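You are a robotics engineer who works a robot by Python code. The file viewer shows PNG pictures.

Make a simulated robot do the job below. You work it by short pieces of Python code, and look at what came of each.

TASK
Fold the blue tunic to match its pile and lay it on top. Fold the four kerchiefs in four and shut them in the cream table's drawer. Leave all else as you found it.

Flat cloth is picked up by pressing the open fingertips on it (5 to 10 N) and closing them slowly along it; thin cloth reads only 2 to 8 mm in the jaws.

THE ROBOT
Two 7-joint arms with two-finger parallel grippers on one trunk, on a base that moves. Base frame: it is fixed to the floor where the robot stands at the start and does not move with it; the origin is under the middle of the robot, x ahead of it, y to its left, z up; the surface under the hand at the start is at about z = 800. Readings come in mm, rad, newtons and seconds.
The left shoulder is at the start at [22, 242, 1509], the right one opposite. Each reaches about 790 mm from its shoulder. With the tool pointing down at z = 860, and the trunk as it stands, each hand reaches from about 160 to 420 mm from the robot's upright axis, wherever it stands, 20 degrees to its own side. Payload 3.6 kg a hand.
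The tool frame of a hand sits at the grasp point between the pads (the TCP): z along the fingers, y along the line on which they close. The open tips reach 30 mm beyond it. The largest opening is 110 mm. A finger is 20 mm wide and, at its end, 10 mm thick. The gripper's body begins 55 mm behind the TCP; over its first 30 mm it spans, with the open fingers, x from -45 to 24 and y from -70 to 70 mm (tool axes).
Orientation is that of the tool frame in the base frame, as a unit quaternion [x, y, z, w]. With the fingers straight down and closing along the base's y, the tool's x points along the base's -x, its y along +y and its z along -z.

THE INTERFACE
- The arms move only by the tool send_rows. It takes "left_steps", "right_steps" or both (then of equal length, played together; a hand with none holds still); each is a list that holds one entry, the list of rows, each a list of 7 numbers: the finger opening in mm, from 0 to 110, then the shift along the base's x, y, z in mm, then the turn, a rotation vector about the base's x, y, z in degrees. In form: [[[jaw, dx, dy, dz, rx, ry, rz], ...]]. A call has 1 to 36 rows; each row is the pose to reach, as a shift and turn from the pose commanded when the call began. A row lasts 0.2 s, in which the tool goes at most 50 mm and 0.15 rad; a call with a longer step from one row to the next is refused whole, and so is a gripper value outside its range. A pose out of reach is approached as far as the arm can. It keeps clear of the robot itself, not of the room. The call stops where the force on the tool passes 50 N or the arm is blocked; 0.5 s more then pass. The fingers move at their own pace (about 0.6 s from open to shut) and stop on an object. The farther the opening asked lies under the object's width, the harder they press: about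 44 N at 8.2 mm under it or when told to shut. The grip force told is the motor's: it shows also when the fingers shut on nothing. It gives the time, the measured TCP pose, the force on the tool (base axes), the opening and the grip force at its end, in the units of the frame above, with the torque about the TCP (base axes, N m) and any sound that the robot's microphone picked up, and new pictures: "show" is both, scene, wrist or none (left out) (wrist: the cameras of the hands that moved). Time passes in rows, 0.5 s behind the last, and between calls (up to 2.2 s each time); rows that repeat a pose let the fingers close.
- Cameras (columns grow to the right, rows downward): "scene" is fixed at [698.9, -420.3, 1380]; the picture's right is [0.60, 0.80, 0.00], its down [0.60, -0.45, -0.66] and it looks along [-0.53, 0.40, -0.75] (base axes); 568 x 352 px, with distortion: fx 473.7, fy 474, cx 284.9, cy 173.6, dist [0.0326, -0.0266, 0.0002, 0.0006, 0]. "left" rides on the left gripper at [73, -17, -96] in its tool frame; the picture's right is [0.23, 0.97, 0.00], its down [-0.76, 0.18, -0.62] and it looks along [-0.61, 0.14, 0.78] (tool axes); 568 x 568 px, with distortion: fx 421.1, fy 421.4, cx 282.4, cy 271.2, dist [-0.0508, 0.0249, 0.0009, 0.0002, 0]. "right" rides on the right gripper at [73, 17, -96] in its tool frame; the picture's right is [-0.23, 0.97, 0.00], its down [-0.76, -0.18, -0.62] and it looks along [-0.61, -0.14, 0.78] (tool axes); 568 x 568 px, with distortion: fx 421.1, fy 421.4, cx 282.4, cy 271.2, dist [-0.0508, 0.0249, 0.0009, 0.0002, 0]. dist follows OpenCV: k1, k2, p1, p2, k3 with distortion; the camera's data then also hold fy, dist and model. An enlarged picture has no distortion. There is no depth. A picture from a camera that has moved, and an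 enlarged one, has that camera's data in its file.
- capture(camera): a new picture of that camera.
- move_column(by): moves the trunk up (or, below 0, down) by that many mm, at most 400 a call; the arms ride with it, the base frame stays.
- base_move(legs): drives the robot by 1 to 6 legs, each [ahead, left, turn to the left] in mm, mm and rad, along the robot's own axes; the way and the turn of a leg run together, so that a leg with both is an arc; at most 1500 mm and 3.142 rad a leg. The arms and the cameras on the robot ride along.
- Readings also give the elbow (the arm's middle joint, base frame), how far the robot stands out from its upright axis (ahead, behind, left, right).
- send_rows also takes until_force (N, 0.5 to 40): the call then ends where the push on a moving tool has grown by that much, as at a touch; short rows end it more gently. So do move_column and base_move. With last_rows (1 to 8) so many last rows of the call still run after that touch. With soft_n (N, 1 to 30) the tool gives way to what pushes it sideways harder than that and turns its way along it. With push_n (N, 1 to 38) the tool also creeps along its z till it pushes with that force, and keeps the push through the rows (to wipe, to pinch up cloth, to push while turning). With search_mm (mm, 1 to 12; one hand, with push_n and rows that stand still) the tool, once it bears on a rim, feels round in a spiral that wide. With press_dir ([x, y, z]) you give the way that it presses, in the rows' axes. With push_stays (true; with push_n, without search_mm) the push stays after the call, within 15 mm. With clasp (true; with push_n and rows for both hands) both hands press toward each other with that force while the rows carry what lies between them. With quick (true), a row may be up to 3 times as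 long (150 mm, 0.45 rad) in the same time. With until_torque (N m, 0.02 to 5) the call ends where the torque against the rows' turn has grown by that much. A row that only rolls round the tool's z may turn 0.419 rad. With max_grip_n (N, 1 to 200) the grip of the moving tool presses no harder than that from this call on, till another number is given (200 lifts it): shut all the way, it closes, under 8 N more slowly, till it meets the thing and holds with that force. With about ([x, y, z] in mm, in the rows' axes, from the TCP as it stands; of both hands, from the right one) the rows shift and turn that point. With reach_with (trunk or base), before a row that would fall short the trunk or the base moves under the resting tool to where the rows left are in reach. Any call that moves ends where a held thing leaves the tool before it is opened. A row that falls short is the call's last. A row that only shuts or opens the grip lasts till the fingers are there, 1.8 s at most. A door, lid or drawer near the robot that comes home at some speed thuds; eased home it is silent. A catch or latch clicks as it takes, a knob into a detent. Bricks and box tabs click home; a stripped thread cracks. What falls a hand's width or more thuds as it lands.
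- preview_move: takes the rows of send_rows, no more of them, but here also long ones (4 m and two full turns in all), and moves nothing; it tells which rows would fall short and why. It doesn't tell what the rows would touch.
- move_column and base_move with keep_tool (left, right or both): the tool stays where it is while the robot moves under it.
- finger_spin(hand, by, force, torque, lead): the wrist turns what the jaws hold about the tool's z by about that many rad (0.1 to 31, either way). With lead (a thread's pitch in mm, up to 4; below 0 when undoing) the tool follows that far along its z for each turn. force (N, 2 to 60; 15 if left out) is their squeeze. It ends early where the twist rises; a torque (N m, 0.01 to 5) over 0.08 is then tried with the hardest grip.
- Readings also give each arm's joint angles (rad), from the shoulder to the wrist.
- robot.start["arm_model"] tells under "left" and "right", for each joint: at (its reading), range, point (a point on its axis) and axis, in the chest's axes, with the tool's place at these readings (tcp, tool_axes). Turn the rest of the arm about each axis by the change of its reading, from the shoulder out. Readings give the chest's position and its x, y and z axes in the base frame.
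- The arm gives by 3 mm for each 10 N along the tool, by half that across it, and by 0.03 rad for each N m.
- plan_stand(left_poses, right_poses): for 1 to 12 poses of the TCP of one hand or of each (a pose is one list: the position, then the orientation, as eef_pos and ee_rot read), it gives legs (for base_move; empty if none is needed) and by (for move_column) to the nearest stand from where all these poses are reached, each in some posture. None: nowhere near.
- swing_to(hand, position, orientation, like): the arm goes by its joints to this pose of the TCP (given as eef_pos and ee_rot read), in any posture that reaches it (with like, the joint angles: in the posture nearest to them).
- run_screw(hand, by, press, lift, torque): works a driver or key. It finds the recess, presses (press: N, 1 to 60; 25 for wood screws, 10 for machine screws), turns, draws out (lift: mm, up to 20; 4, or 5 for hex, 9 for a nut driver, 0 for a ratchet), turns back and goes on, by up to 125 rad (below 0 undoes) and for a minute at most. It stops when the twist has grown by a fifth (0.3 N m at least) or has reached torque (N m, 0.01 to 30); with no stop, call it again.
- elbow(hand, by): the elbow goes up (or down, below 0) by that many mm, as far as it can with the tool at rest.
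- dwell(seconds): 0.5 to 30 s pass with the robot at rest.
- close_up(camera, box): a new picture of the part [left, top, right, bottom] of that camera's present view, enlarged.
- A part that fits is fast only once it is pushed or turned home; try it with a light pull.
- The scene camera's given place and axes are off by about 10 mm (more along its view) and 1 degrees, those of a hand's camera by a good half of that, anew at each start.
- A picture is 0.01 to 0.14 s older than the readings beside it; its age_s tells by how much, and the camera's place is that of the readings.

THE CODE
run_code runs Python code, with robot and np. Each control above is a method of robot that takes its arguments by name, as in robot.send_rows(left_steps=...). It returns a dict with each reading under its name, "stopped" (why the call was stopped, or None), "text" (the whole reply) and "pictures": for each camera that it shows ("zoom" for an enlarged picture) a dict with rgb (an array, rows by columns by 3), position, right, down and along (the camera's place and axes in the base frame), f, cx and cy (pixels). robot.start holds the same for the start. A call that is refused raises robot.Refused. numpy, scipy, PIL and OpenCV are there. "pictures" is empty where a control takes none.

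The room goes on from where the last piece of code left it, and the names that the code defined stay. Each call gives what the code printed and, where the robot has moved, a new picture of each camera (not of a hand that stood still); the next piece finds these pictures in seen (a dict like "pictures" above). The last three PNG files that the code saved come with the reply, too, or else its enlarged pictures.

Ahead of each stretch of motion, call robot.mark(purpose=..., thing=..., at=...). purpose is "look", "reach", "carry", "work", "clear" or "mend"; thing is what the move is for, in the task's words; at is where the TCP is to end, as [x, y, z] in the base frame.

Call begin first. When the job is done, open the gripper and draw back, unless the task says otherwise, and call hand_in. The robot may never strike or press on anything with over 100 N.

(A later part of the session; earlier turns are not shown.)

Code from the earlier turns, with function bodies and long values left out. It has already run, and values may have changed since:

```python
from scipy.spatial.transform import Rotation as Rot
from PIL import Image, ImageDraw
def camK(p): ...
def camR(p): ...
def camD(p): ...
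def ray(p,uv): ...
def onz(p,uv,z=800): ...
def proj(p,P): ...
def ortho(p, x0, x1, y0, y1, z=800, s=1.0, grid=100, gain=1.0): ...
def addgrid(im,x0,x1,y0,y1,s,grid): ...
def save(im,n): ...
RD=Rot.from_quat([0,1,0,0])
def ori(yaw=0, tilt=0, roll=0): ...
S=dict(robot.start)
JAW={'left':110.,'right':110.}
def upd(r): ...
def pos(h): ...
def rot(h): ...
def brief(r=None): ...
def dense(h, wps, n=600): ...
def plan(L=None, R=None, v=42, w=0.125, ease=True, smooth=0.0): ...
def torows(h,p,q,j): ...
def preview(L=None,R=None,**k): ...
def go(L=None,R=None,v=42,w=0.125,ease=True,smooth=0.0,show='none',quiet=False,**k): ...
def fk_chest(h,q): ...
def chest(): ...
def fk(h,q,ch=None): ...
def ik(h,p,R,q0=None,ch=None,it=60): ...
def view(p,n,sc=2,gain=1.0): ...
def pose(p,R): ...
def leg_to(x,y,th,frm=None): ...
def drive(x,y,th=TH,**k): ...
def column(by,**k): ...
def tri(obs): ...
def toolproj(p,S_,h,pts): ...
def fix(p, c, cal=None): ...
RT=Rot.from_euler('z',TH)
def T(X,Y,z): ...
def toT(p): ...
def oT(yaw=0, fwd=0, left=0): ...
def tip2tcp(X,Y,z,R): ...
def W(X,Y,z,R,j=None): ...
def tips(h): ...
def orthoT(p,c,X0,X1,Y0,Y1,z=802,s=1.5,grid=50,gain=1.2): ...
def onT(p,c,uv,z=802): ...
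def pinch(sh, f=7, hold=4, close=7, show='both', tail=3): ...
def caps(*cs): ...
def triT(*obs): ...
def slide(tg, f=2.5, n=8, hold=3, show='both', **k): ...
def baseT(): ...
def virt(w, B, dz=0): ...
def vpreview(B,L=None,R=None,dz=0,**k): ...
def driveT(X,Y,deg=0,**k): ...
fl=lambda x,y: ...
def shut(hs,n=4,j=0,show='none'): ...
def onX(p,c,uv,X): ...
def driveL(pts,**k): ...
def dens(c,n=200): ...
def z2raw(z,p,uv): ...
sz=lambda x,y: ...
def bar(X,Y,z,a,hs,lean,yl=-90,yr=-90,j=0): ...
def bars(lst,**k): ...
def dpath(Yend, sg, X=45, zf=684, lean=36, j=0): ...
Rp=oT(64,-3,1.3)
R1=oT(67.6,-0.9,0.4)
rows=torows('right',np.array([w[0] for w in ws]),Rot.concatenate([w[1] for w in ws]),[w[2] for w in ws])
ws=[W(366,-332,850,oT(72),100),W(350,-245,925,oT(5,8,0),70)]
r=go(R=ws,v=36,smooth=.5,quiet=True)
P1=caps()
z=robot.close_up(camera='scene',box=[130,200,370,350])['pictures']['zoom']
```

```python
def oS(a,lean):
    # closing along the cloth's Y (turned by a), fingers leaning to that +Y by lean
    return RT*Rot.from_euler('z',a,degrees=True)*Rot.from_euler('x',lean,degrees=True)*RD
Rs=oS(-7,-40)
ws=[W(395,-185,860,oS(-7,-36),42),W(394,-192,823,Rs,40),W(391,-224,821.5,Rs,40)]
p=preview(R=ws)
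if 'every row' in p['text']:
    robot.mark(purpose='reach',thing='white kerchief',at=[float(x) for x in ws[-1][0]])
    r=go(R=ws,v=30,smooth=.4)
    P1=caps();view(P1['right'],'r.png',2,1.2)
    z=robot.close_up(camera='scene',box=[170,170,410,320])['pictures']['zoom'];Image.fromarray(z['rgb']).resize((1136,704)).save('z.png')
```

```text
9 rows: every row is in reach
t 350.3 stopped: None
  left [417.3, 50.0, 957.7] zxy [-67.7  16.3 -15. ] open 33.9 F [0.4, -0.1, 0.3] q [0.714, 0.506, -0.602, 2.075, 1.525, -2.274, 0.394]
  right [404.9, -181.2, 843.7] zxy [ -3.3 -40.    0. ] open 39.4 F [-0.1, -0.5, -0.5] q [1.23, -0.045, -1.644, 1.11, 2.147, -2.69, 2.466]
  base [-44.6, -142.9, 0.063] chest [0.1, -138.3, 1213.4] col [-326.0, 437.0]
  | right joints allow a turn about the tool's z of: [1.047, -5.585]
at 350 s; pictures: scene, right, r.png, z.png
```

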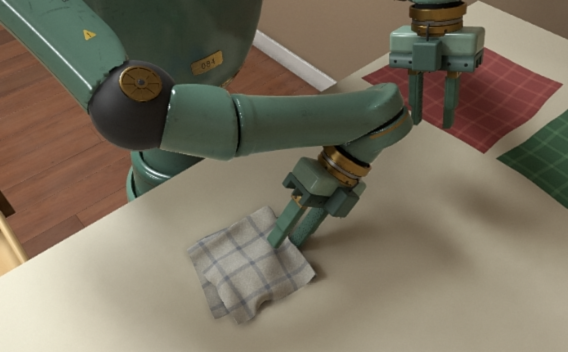

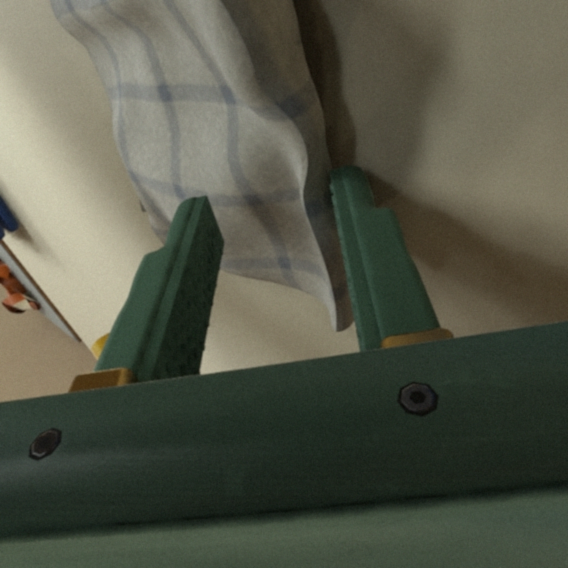

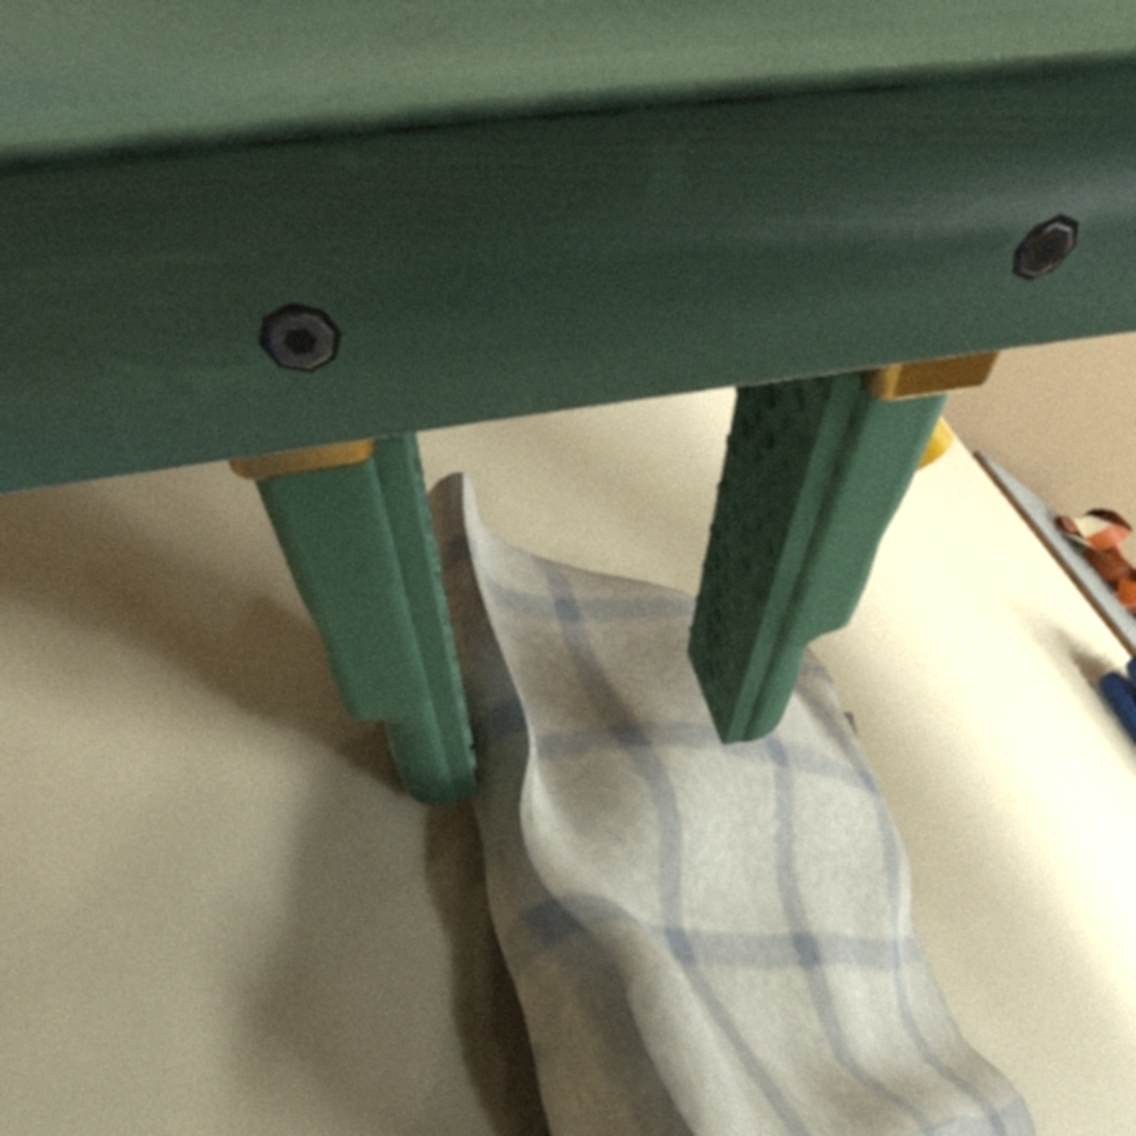

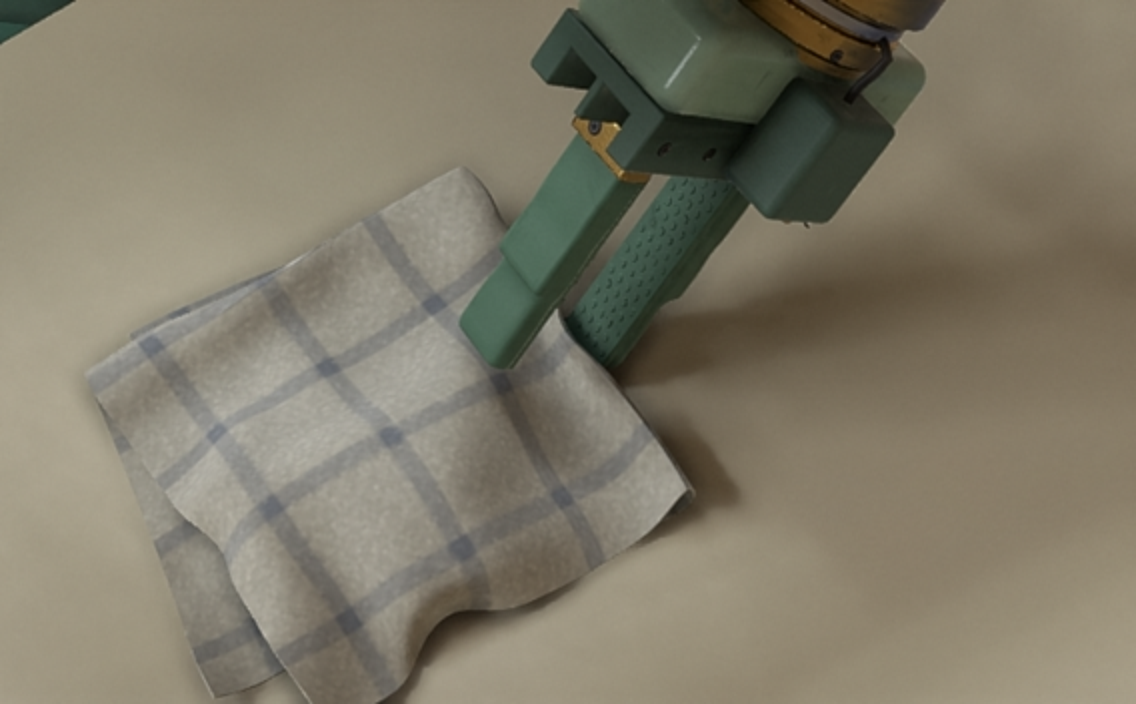

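```python
def closeto(h,d,js=(30,20,11,0,0,0)):
    j0=JAW[h];d=RT.apply(d)
    rows=[[float(j)]+[float(x) for x in d*(1-j/j0)]+[0.,0.,0.] for j in js]
    r=upd(robot.send_rows(**{h+'_steps':[rows]}));JAW[h]=0.;print(S[h+'_opening'],S[h+'_grasp_force'],S[h+'_wrist_force'],tips(h));return r
closeto('right',[1.5,12,-11])
if S['right_opening']>1:
    robot.mark(purpose='carry',thing='white kerchief',at=[float(x) for x in T(45,-760,720)])
    r=go(R=[W(388,-240,870,oS(-5,-38),0),W(380,-300,960,oS(0,-30),0)],v=32,smooth=.6)
    P1=caps()
    z=robot.close_up(camera='scene',box=[100,150,400,340])['pictures']['zoom'];Image.fromarray(z['rgb']).resize((1136,704)).save('z.png')
```

```text
1.7 44.0 [-0.2, -1.0, 0.8] [ 392.8 -212.   810.4]
t 353.6 stopped: None
  left [417.2, 49.9, 957.8] zxy [-67.6  16.4 -15.1] open 33.9 F [0.2, -0.2, 0.3] q [0.712, 0.504, -0.602, 2.075, 1.524, -2.272, 0.393]
  right [396.1, -262.5, 986.2] zxy [  2.9 -29.7  -0.2] open 1.7 F [-0.4, -0.9, -0.4] q [1.744, 0.372, -1.817, 1.808, 2.37, -2.351, 2.321]
  base [-44.6, -142.9, 0.063] chest [-0.1, -138.4, 1213.9] col [-326.0, 437.0]
  | right joints allow a turn about the tool's z of: [1.222, -5.585]
at 354 s; pictures: scene, right, z.png
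```

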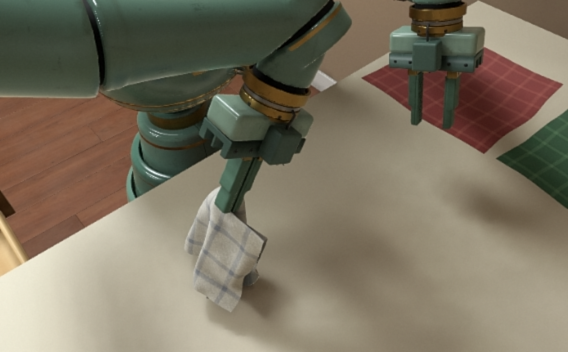

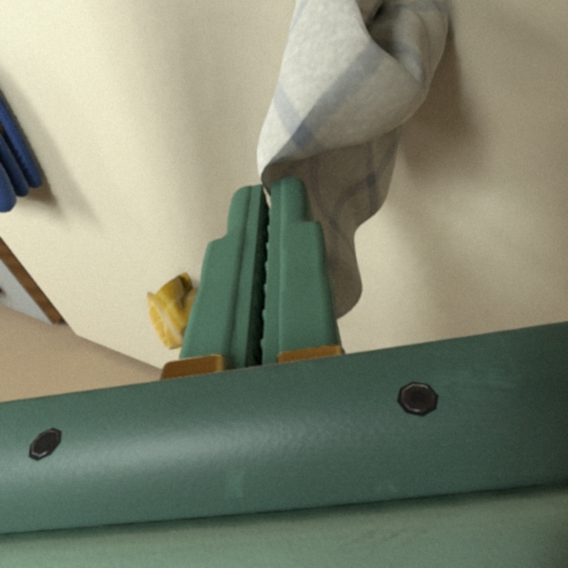

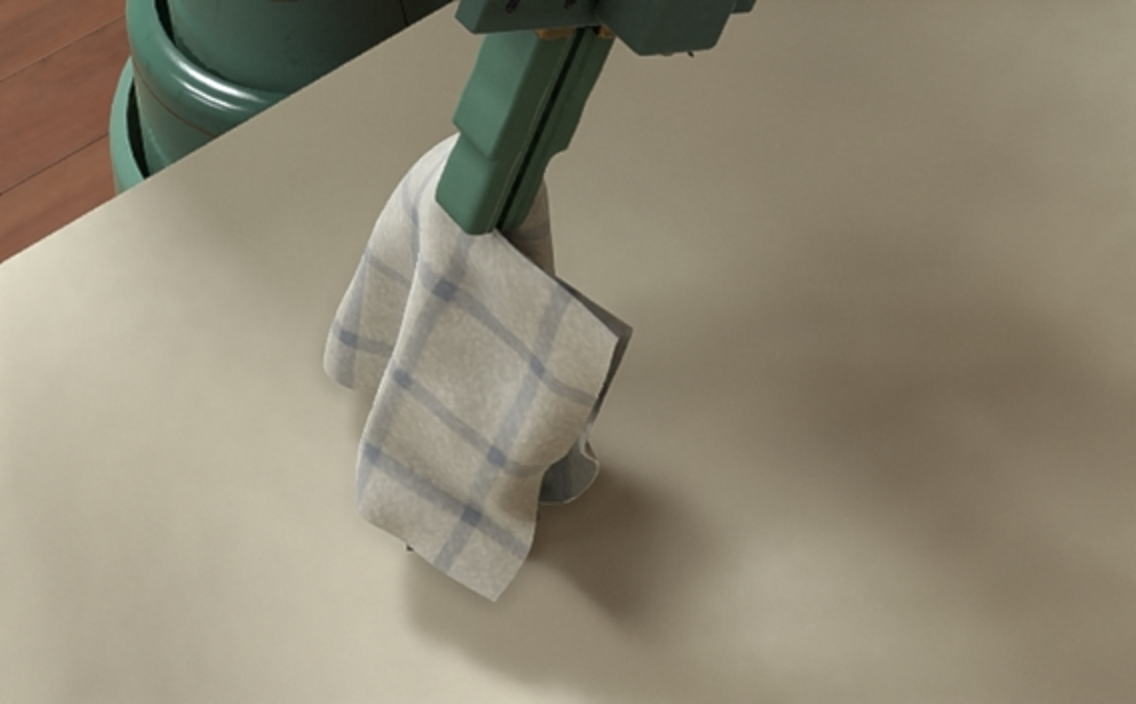

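```python
d2=[W(385,-370,945,oT(0,0,-30),0),W(388,-355,915,oT(0,0,-30),0),W(390,-295,860,oT(0,0,-33),0),W(390,-245,824,oT(0,0,-37),0),W(390,-205,814,oT(0,0,-39),0)]
p=preview(R=d2)
if 'every row' in p['text']:
    robot.mark(purpose='mend',thing='white kerchief',at=[float(x) for x in d2[-1][0]])
    r=go(R=d2,v=30,smooth=.7,quiet=True)
    P1=caps()
    z=robot.close_up(camera='scene',box=[150,190,390,340])['pictures']['zoom'];Image.fromarray(z['rgb']).resize((1136,704)).save('z.png')
```

```text
8 rows: every row is in reach
at 357 s; pictures: scene, right, z.png
```

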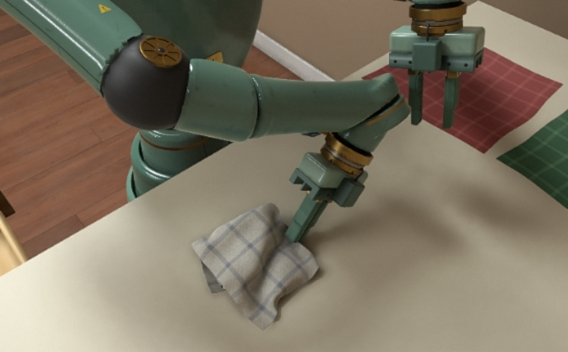

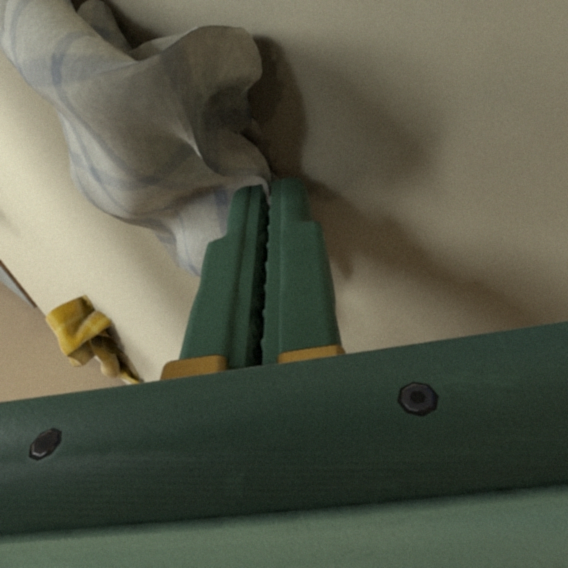

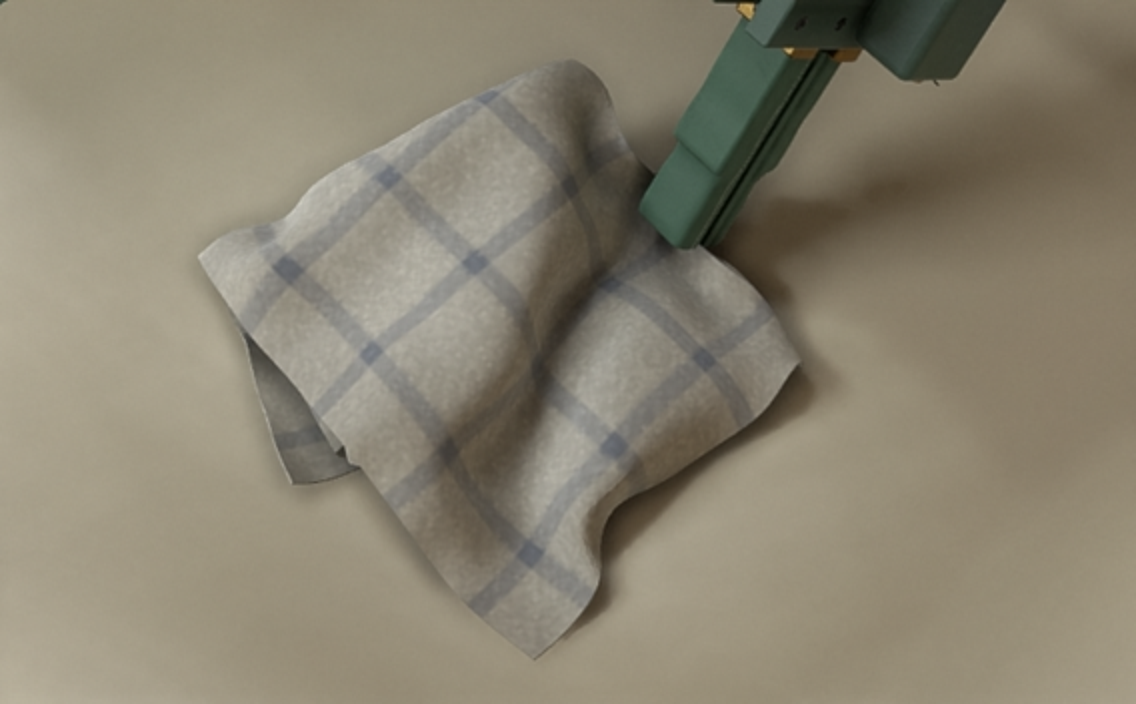

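```python
shut(['right'],n=2,j=14)
ws=[W(390,-187,824,oT(0,0,-38),18),W(390,-185,870,oT(0,0,-25),28),W(385,-290,905,oT(0,0,5),40),W(385,-385,870,oT(-5,0,36),44)]
p=preview(R=ws)
if 'every row' in p['text']:
    r=go(R=ws,v=36,smooth=.6,quiet=True)
    P1=caps();view(P1['right'],'r.png',2,1.1)
    z=robot.close_up(camera='scene',box=[150,190,390,340])['pictures']['zoom'];Image.fromarray(z['rgb']).resize((1136,704)).save('z.png')
```

```text
open [14.5] grip [0.0] None
12 rows: every row is in reach
at 361 s; pictures: scene, right, r.png, z.png
```

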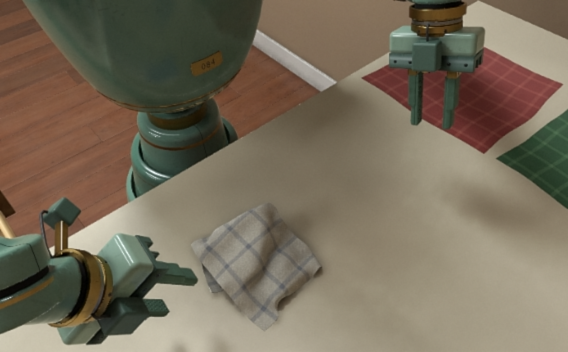

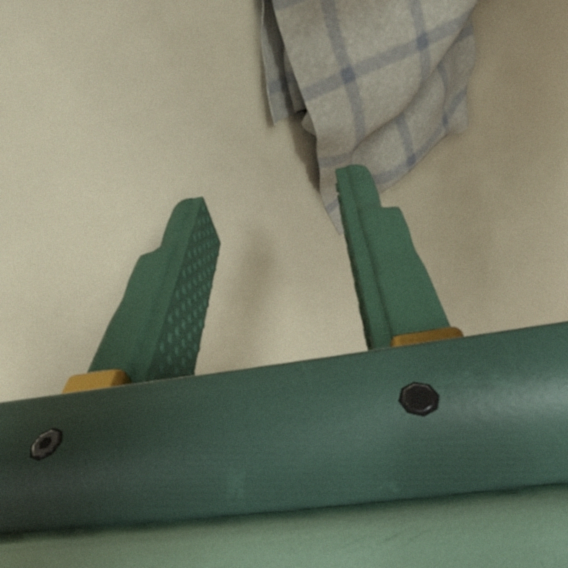

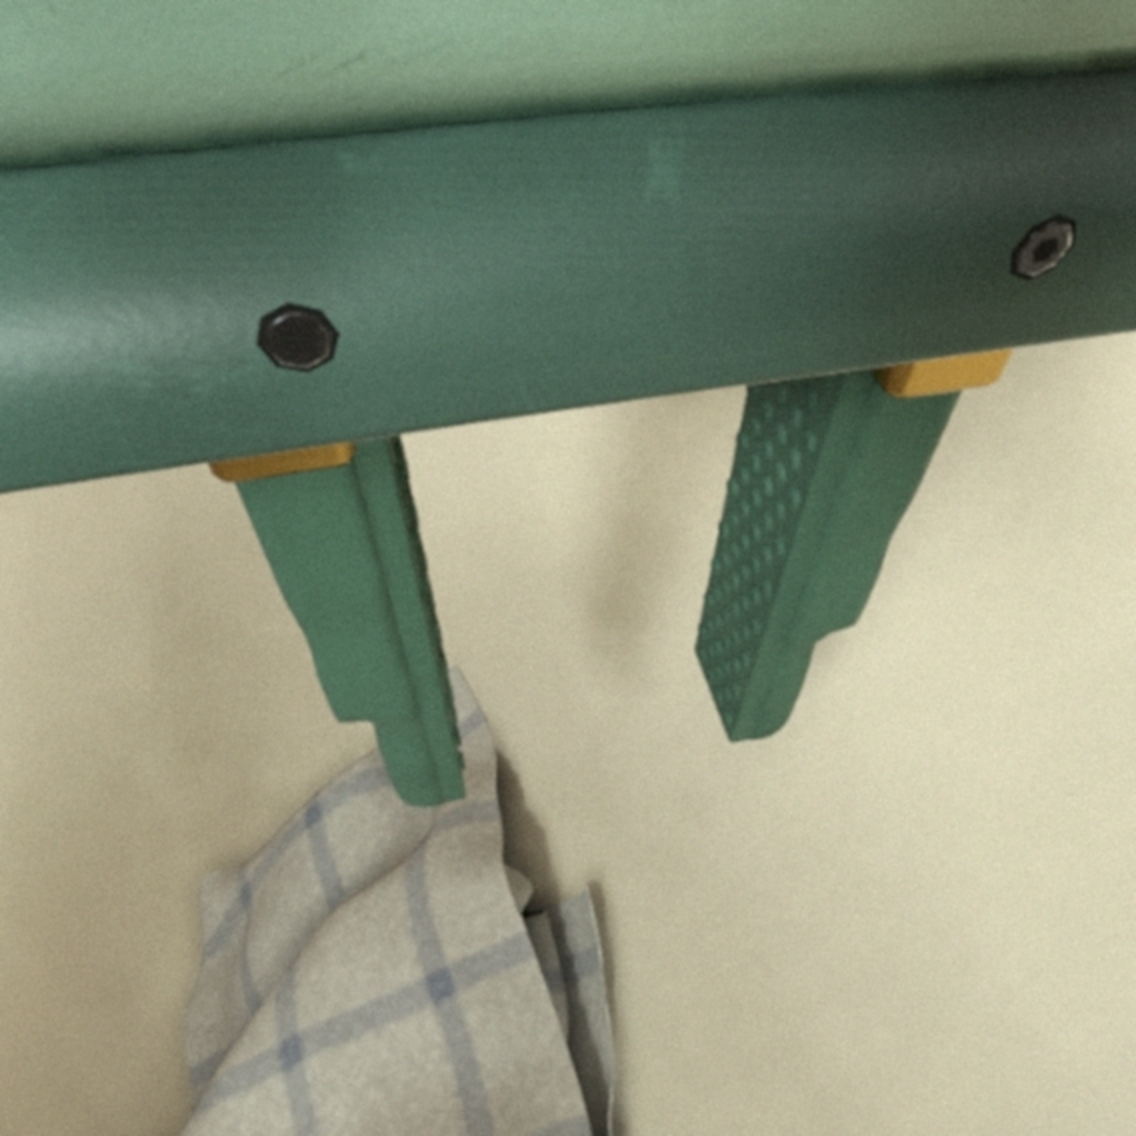

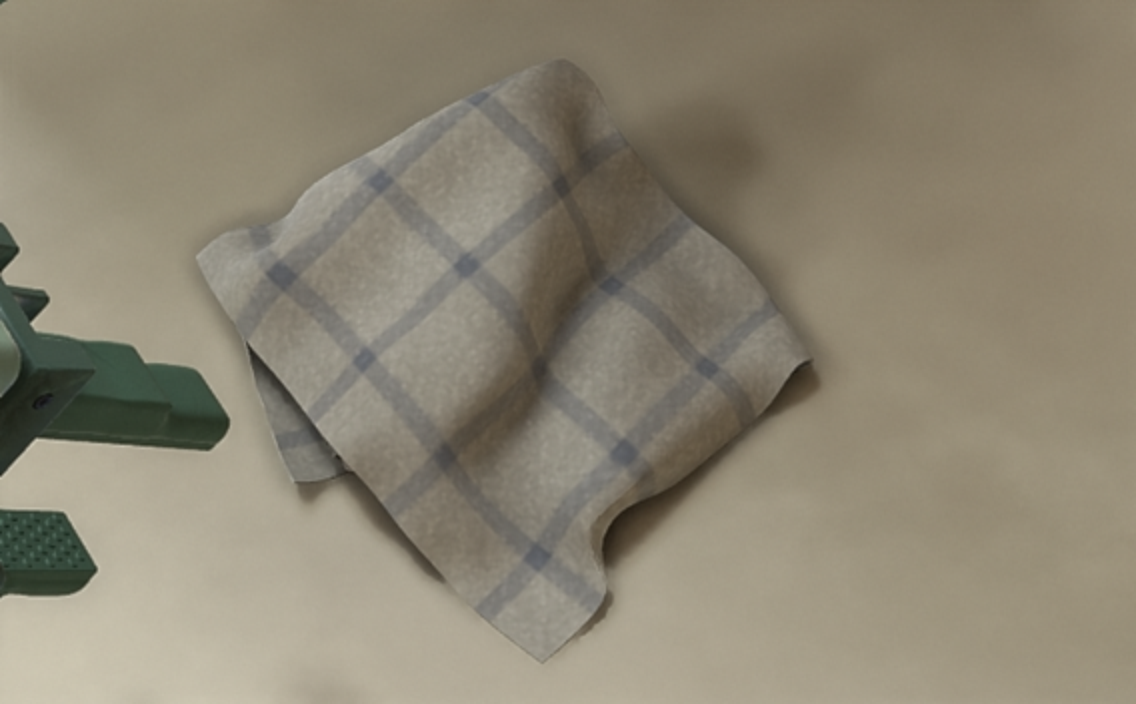

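```python
def zoomer(c,box,p,size=None):
    z=robot.close_up(camera=c,box=box)['pictures']['zoom'];h,w=z['rgb'].shape[:2];size=size or (2*w,2*h)
    return z,(lambda x,y:z2raw(z,p,((x+.5)*w/size[0]-.5,(y+.5)*h/size[1]-.5)))
z,sz=zoomer('scene',[150,190,390,340],P1['scene'],(1136,704))
for a,b in [((542,661),(457,667)),((478,611),(483,713)),((392,507),(497,815)),((312,422),(525,943)),((366,358),(442,985)),((297,484),(590,885)),((345,465),(532,890)),((467,263),(292,1052))]:
    print(a,triT((P1['scene'],'scene',sz(*a)),(P1['right'],'right',fl(*b))))
z=robot.close_up(camera='right',box=[220,0,400,180])['pictures']['zoom'];Image.fromarray(np.clip(z['rgb'][::-1,::-1]*1.3,0,255).astype(np.uint8)).resize((900,900)).save('z.png')
```

```text
(542, 661) (array([ 465. , -320. ,  802.1]), [0.0, 0.1])
(478, 611) (array([ 443.5, -325.5,  804.7]), [0.3, 0.7])
(392, 507) (array([ 407.7, -327.4,  815.1]), [0.4, 0.9])
(312, 422) (array([ 373.7, -329.6,  820.9]), [0.2, 0.5])
(366, 358) (array([ 371.7, -308.7,  828.2]), [0.7, 2.2])
(297, 484) (array([ 381.7, -342.8,  809.6]), [0.7, 2.0])
(345, 465) (array([ 387. , -329.1,  812.1]), [0.4, 1.0])
(467, 263) (array([ 371.4, -270.5,  839.1]), [0.6, 1.9])
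at 361 s; pictures: z.png
```

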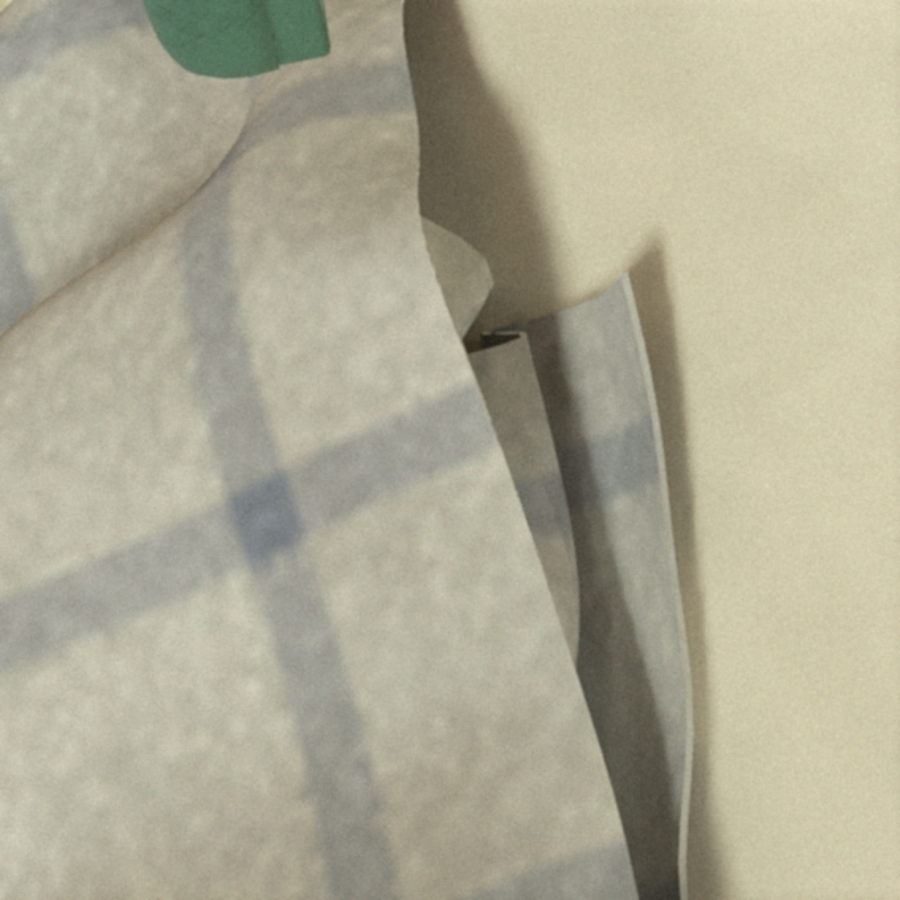

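```python
z=robot.close_up(camera='scene',box=[235,275,325,335])['pictures']['zoom'];Image.fromarray(np.clip(z['rgb']*1.5,0,255).astype(np.uint8)).resize((1136,704),Image.LANCZOS).save('z.png')
z=robot.close_up(camera='right',box=[280,130,390,240])['pictures']['zoom'];Image.fromarray(np.clip(z['rgb'][::-1,::-1]*1.3,0,255).astype(np.uint8)).resize((800,800)).save('z2.png')
z=robot.close_up(camera='left',box=[20,250,140,370])['pictures']['zoom'];Image.fromarray(np.clip(z['rgb'][::-1,::-1]*1.3,0,255).astype(np.uint8)).resize((800,800)).save('z3.png')
```

```text
at 361 s; pictures: z.png, z2.png, z3.png
```

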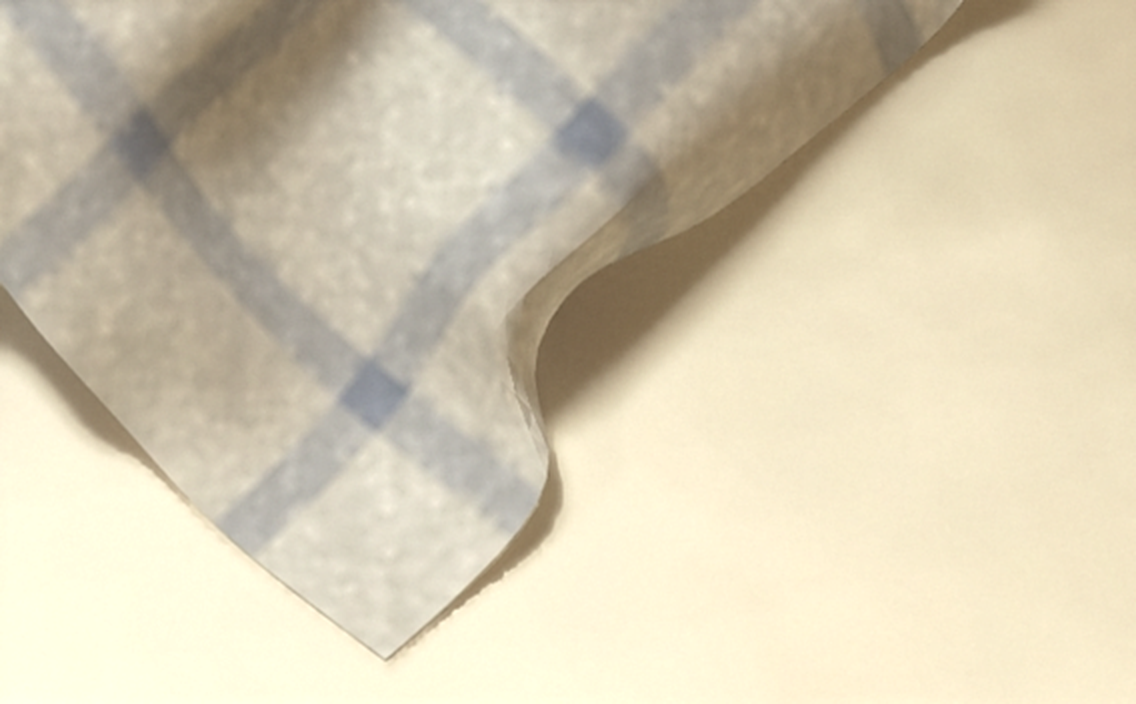

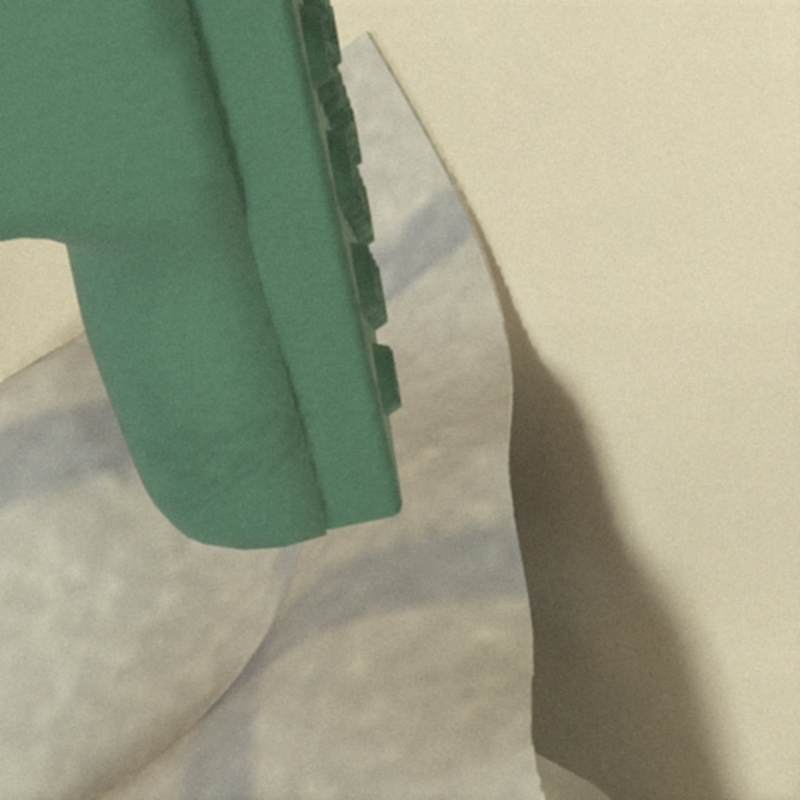

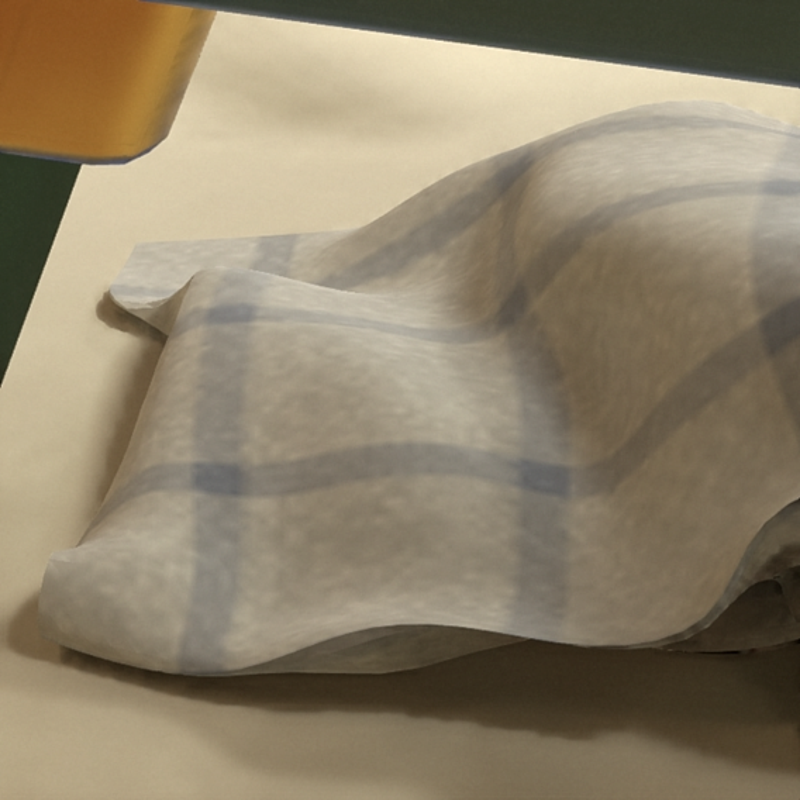

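```python
Rp=oT(93)
ws=[W(425,-325,865,oT(80,0,5),32),W(434,-310,840,Rp,32),W(434,-310,812,Rp,32)]
p=preview(R=ws)
if 'every row' in p['text']:
    robot.mark(purpose='mend',thing='white kerchief',at=[float(x) for x in ws[-1][0]])
    go(R=ws,v=34,smooth=.5,quiet=True)
    r=pinch({'right':(-14,0)},f=7,hold=4,close=6,tail=3)
```

```text
17 rows: every row is in reach
t 367.9 stopped: None
  left [417.0, 50.0, 957.9] zxy [-67.7  16.4 -15. ] open 33.9 F [0.4, -0.1, 0.3] q [0.716, 0.506, -0.602, 2.077, 1.529, -2.278, 0.398]
  right [438.3, -283.4, 833.3] zxy [96.5 -0.1  0.3] open 1.2 F [1.0, -0.5, 5.1] q [0.967, 0.569, -1.14, 1.63, 1.6, -1.941, -0.068]
  base [-44.6, -142.9, 0.063] chest [0.2, -138.1, 1212.7] col [-326.0, 437.0]
  | right joints allow a turn about the tool's z of: [2.967, -2.793]
  grip [44.0] [[420.8, -309.1, 803.3]]
at 368 s; pictures: scene, right
```

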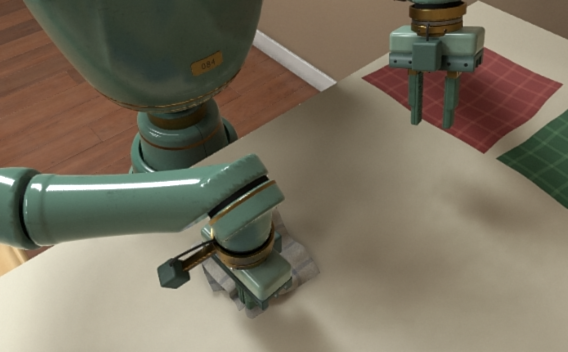

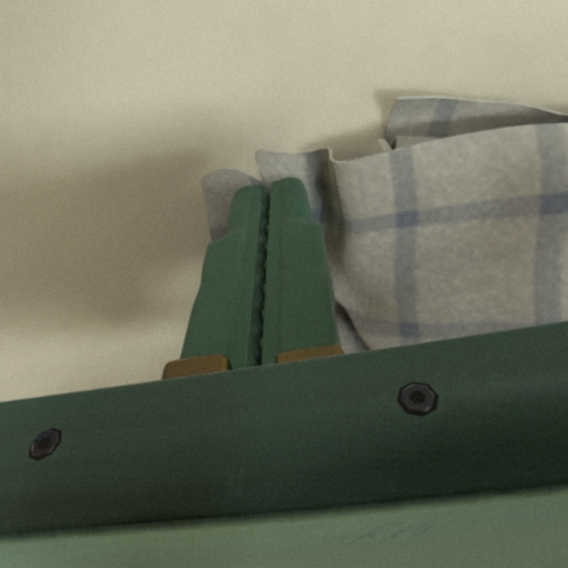

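```python
Rw=[W(425,-300,950,oT(90,3,10),0),W(440,-250,1130,oT(85,15,35),0),W(447,-200,1310,oT(80,20,50),0)]
Lw=[W(445,10,960,oT(-100,10,-45),38),W(465,-10,1000,oT(-130,5,-85),42),W(480,-45,1040,oT(-150,0,-112),44)]
p=preview(L=Lw,R=Rw)
if 'every row' in p['text']:
    robot.mark(purpose='mend',thing='white kerchief',at=[float(x) for x in Rw[-1][0]])
    r=go(L=Lw,R=Rw,v=40,smooth=1)
    P1=caps();view(P1['left'],'l.png',2,1.3)
    z,sz=zoomer('scene',[230,0,520,180],P1['scene'],(1136,704));Image.fromarray(z['rgb']).resize((1136,704)).save('z.png')
```

```text
18 rows: every row is in reach
t 372.0 stopped: None
  left [480.8, 10.5, 1029.4] zxy [ -53.5   53.2 -129.1] open 42.9 F [1.1, -0.9, -0.2] q [0.66, 0.016, 0.161, 1.145, 2.604, -2.066, -1.761]
  right [448.5, -195.9, 1325.0] zxy [ 71.7  -4.6 -52.8] open 1.2 F [-0.4, -0.6, -0.5] q [1.682, 0.593, -0.742, 1.768, 2.203, -1.751, 0.525]
  base [-44.6, -142.9, 0.063] chest [0.5, -138.4, 1212.9] col [-326.0, 437.0]
  | left joints allow a turn about the tool's z of: [1.745, -5.061]
  | right joints allow a turn about the tool's z of: [3.316, -4.189]
at 373 s; pictures: scene, right, left, l.png, z.png
```

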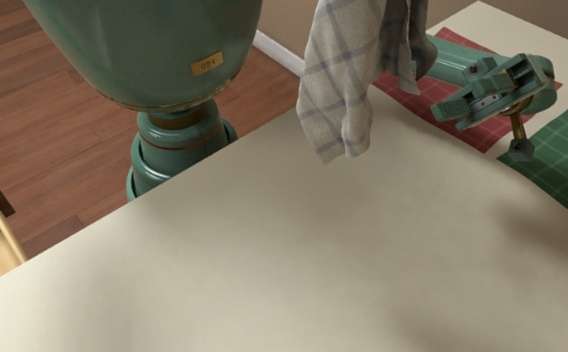

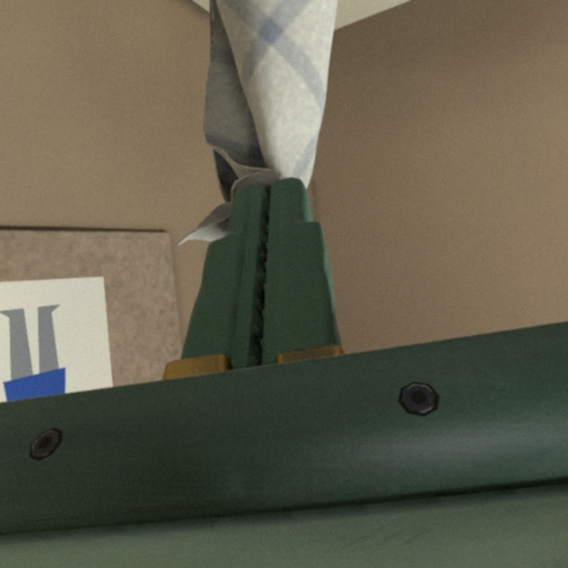

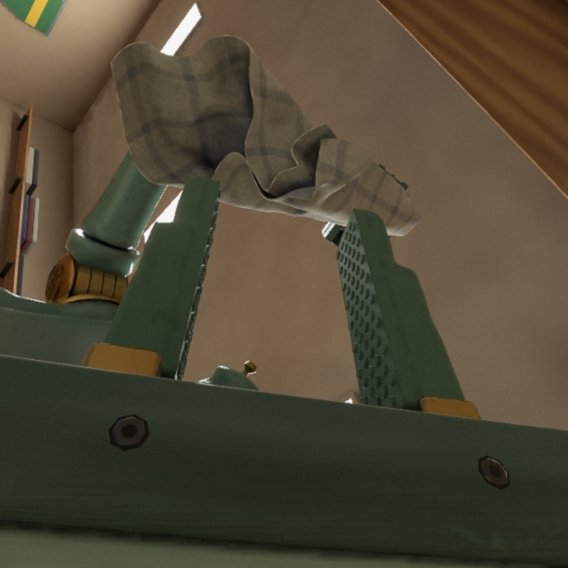

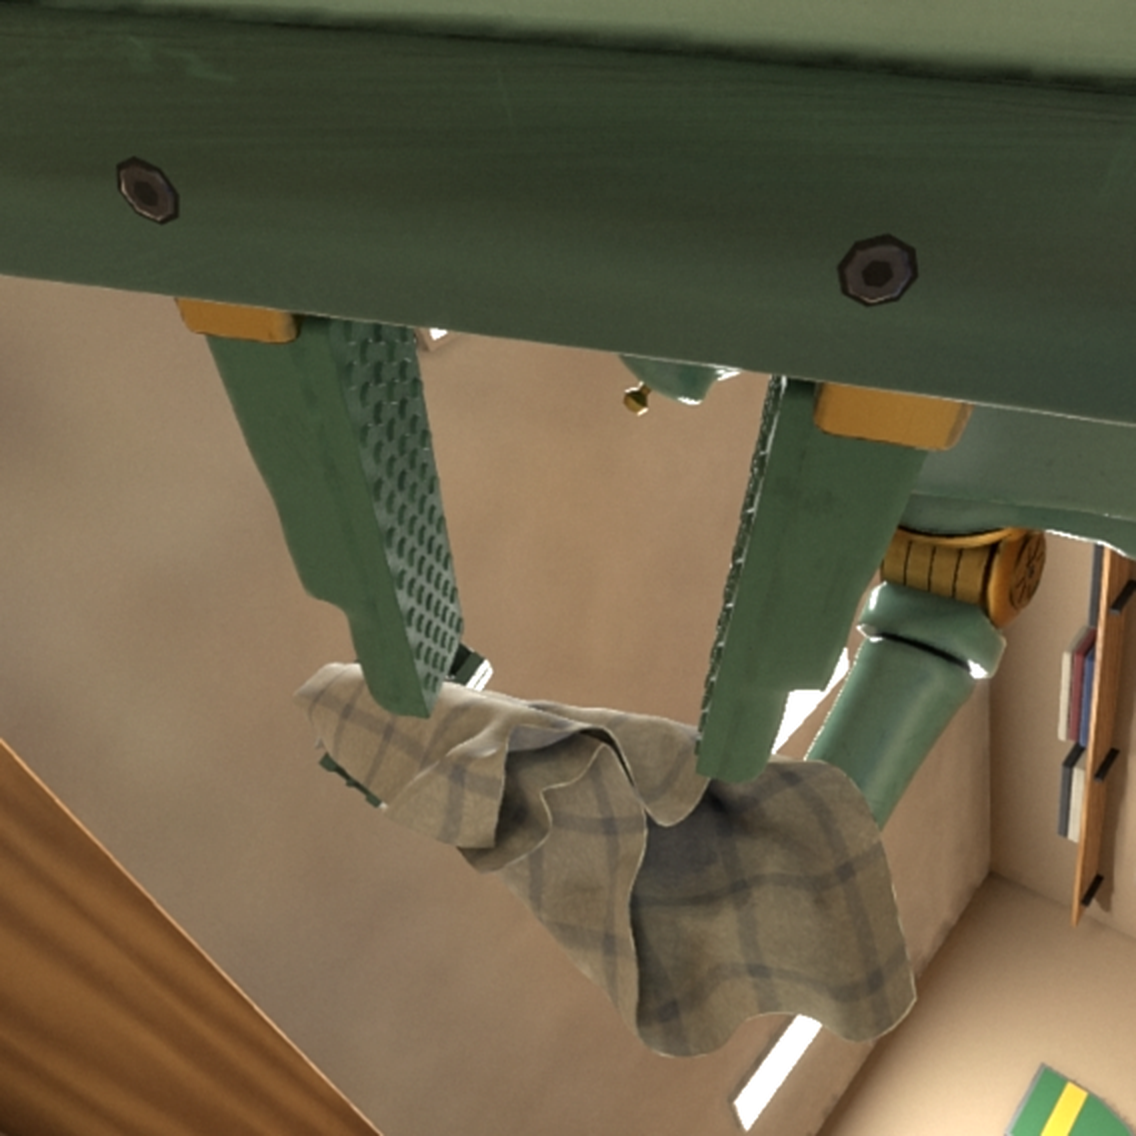

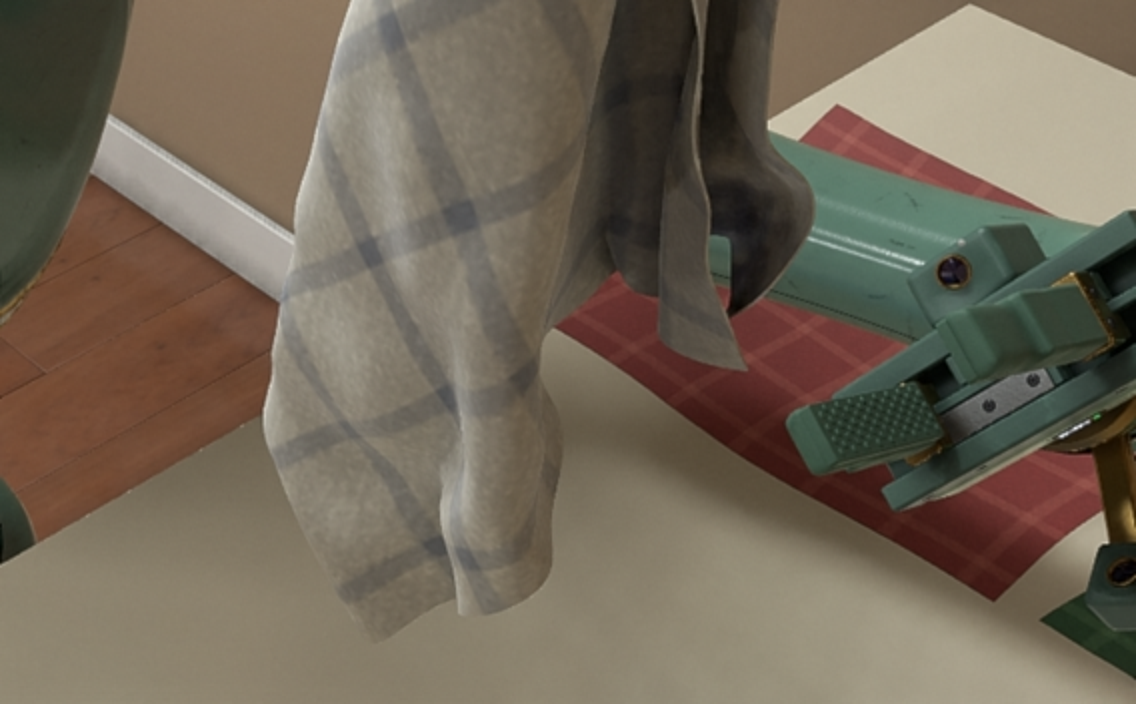

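```python
zl,szl=zoomer('left',[95,10,435,350],P1['left'],(1136,1136));Image.fromarray(np.clip(zl['rgb']*1.6,0,255).astype(np.uint8)).resize((1136,1136),Image.LANCZOS).save('l.png')
z2=robot.close_up(camera='left',box=[210,90,390,270])['pictures']['zoom'];Image.fromarray(np.clip(z2['rgb']*1.6,0,255).astype(np.uint8)).resize((1000,1000),Image.LANCZOS).save('l2.png')
z2=robot.close_up(camera='right',box=[150,90,350,290])['pictures']['zoom'];Image.fromarray(np.clip(z2['rgb'][::-1,::-1]*1.4,0,255).astype(np.uint8)).resize((800,800),Image.LANCZOS).save('r.png')
for a,b in [((380,642),(915,1000)),((746,370),(495,847)),((746,370),(480,870)),((730,315),(495,847)),((730,315),(510,730)),((660,340),(545,790))]:
    print(a,b,triT((P1['scene'],'scene',sz(*a)),(P1['left'],'left',fl(*b))))
```

```text
(380, 642) (915, 1000) (array([ 434.2, -196.6, 1008.8]), [3.3, 7.5])
(746, 370) (495, 847) (array([ 487.2, -127.6, 1097.7]), [1.2, 2.1])
(746, 370) (480, 870) (array([ 492.2, -136.8, 1104.7]), [0.3, 0.5])
(730, 315) (495, 847) (array([ 483.6, -138.1, 1112.8]), [3.8, 5.8])
(730, 315) (510, 730) (array([ 467.3, -103.2, 1095.4]), [6.1, 11.2])
(660, 340) (545, 790) (array([ 464.9, -131.7, 1099.4]), [4.5, 7.5])
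at 374 s; pictures: l.png, l2.png, r.png
```

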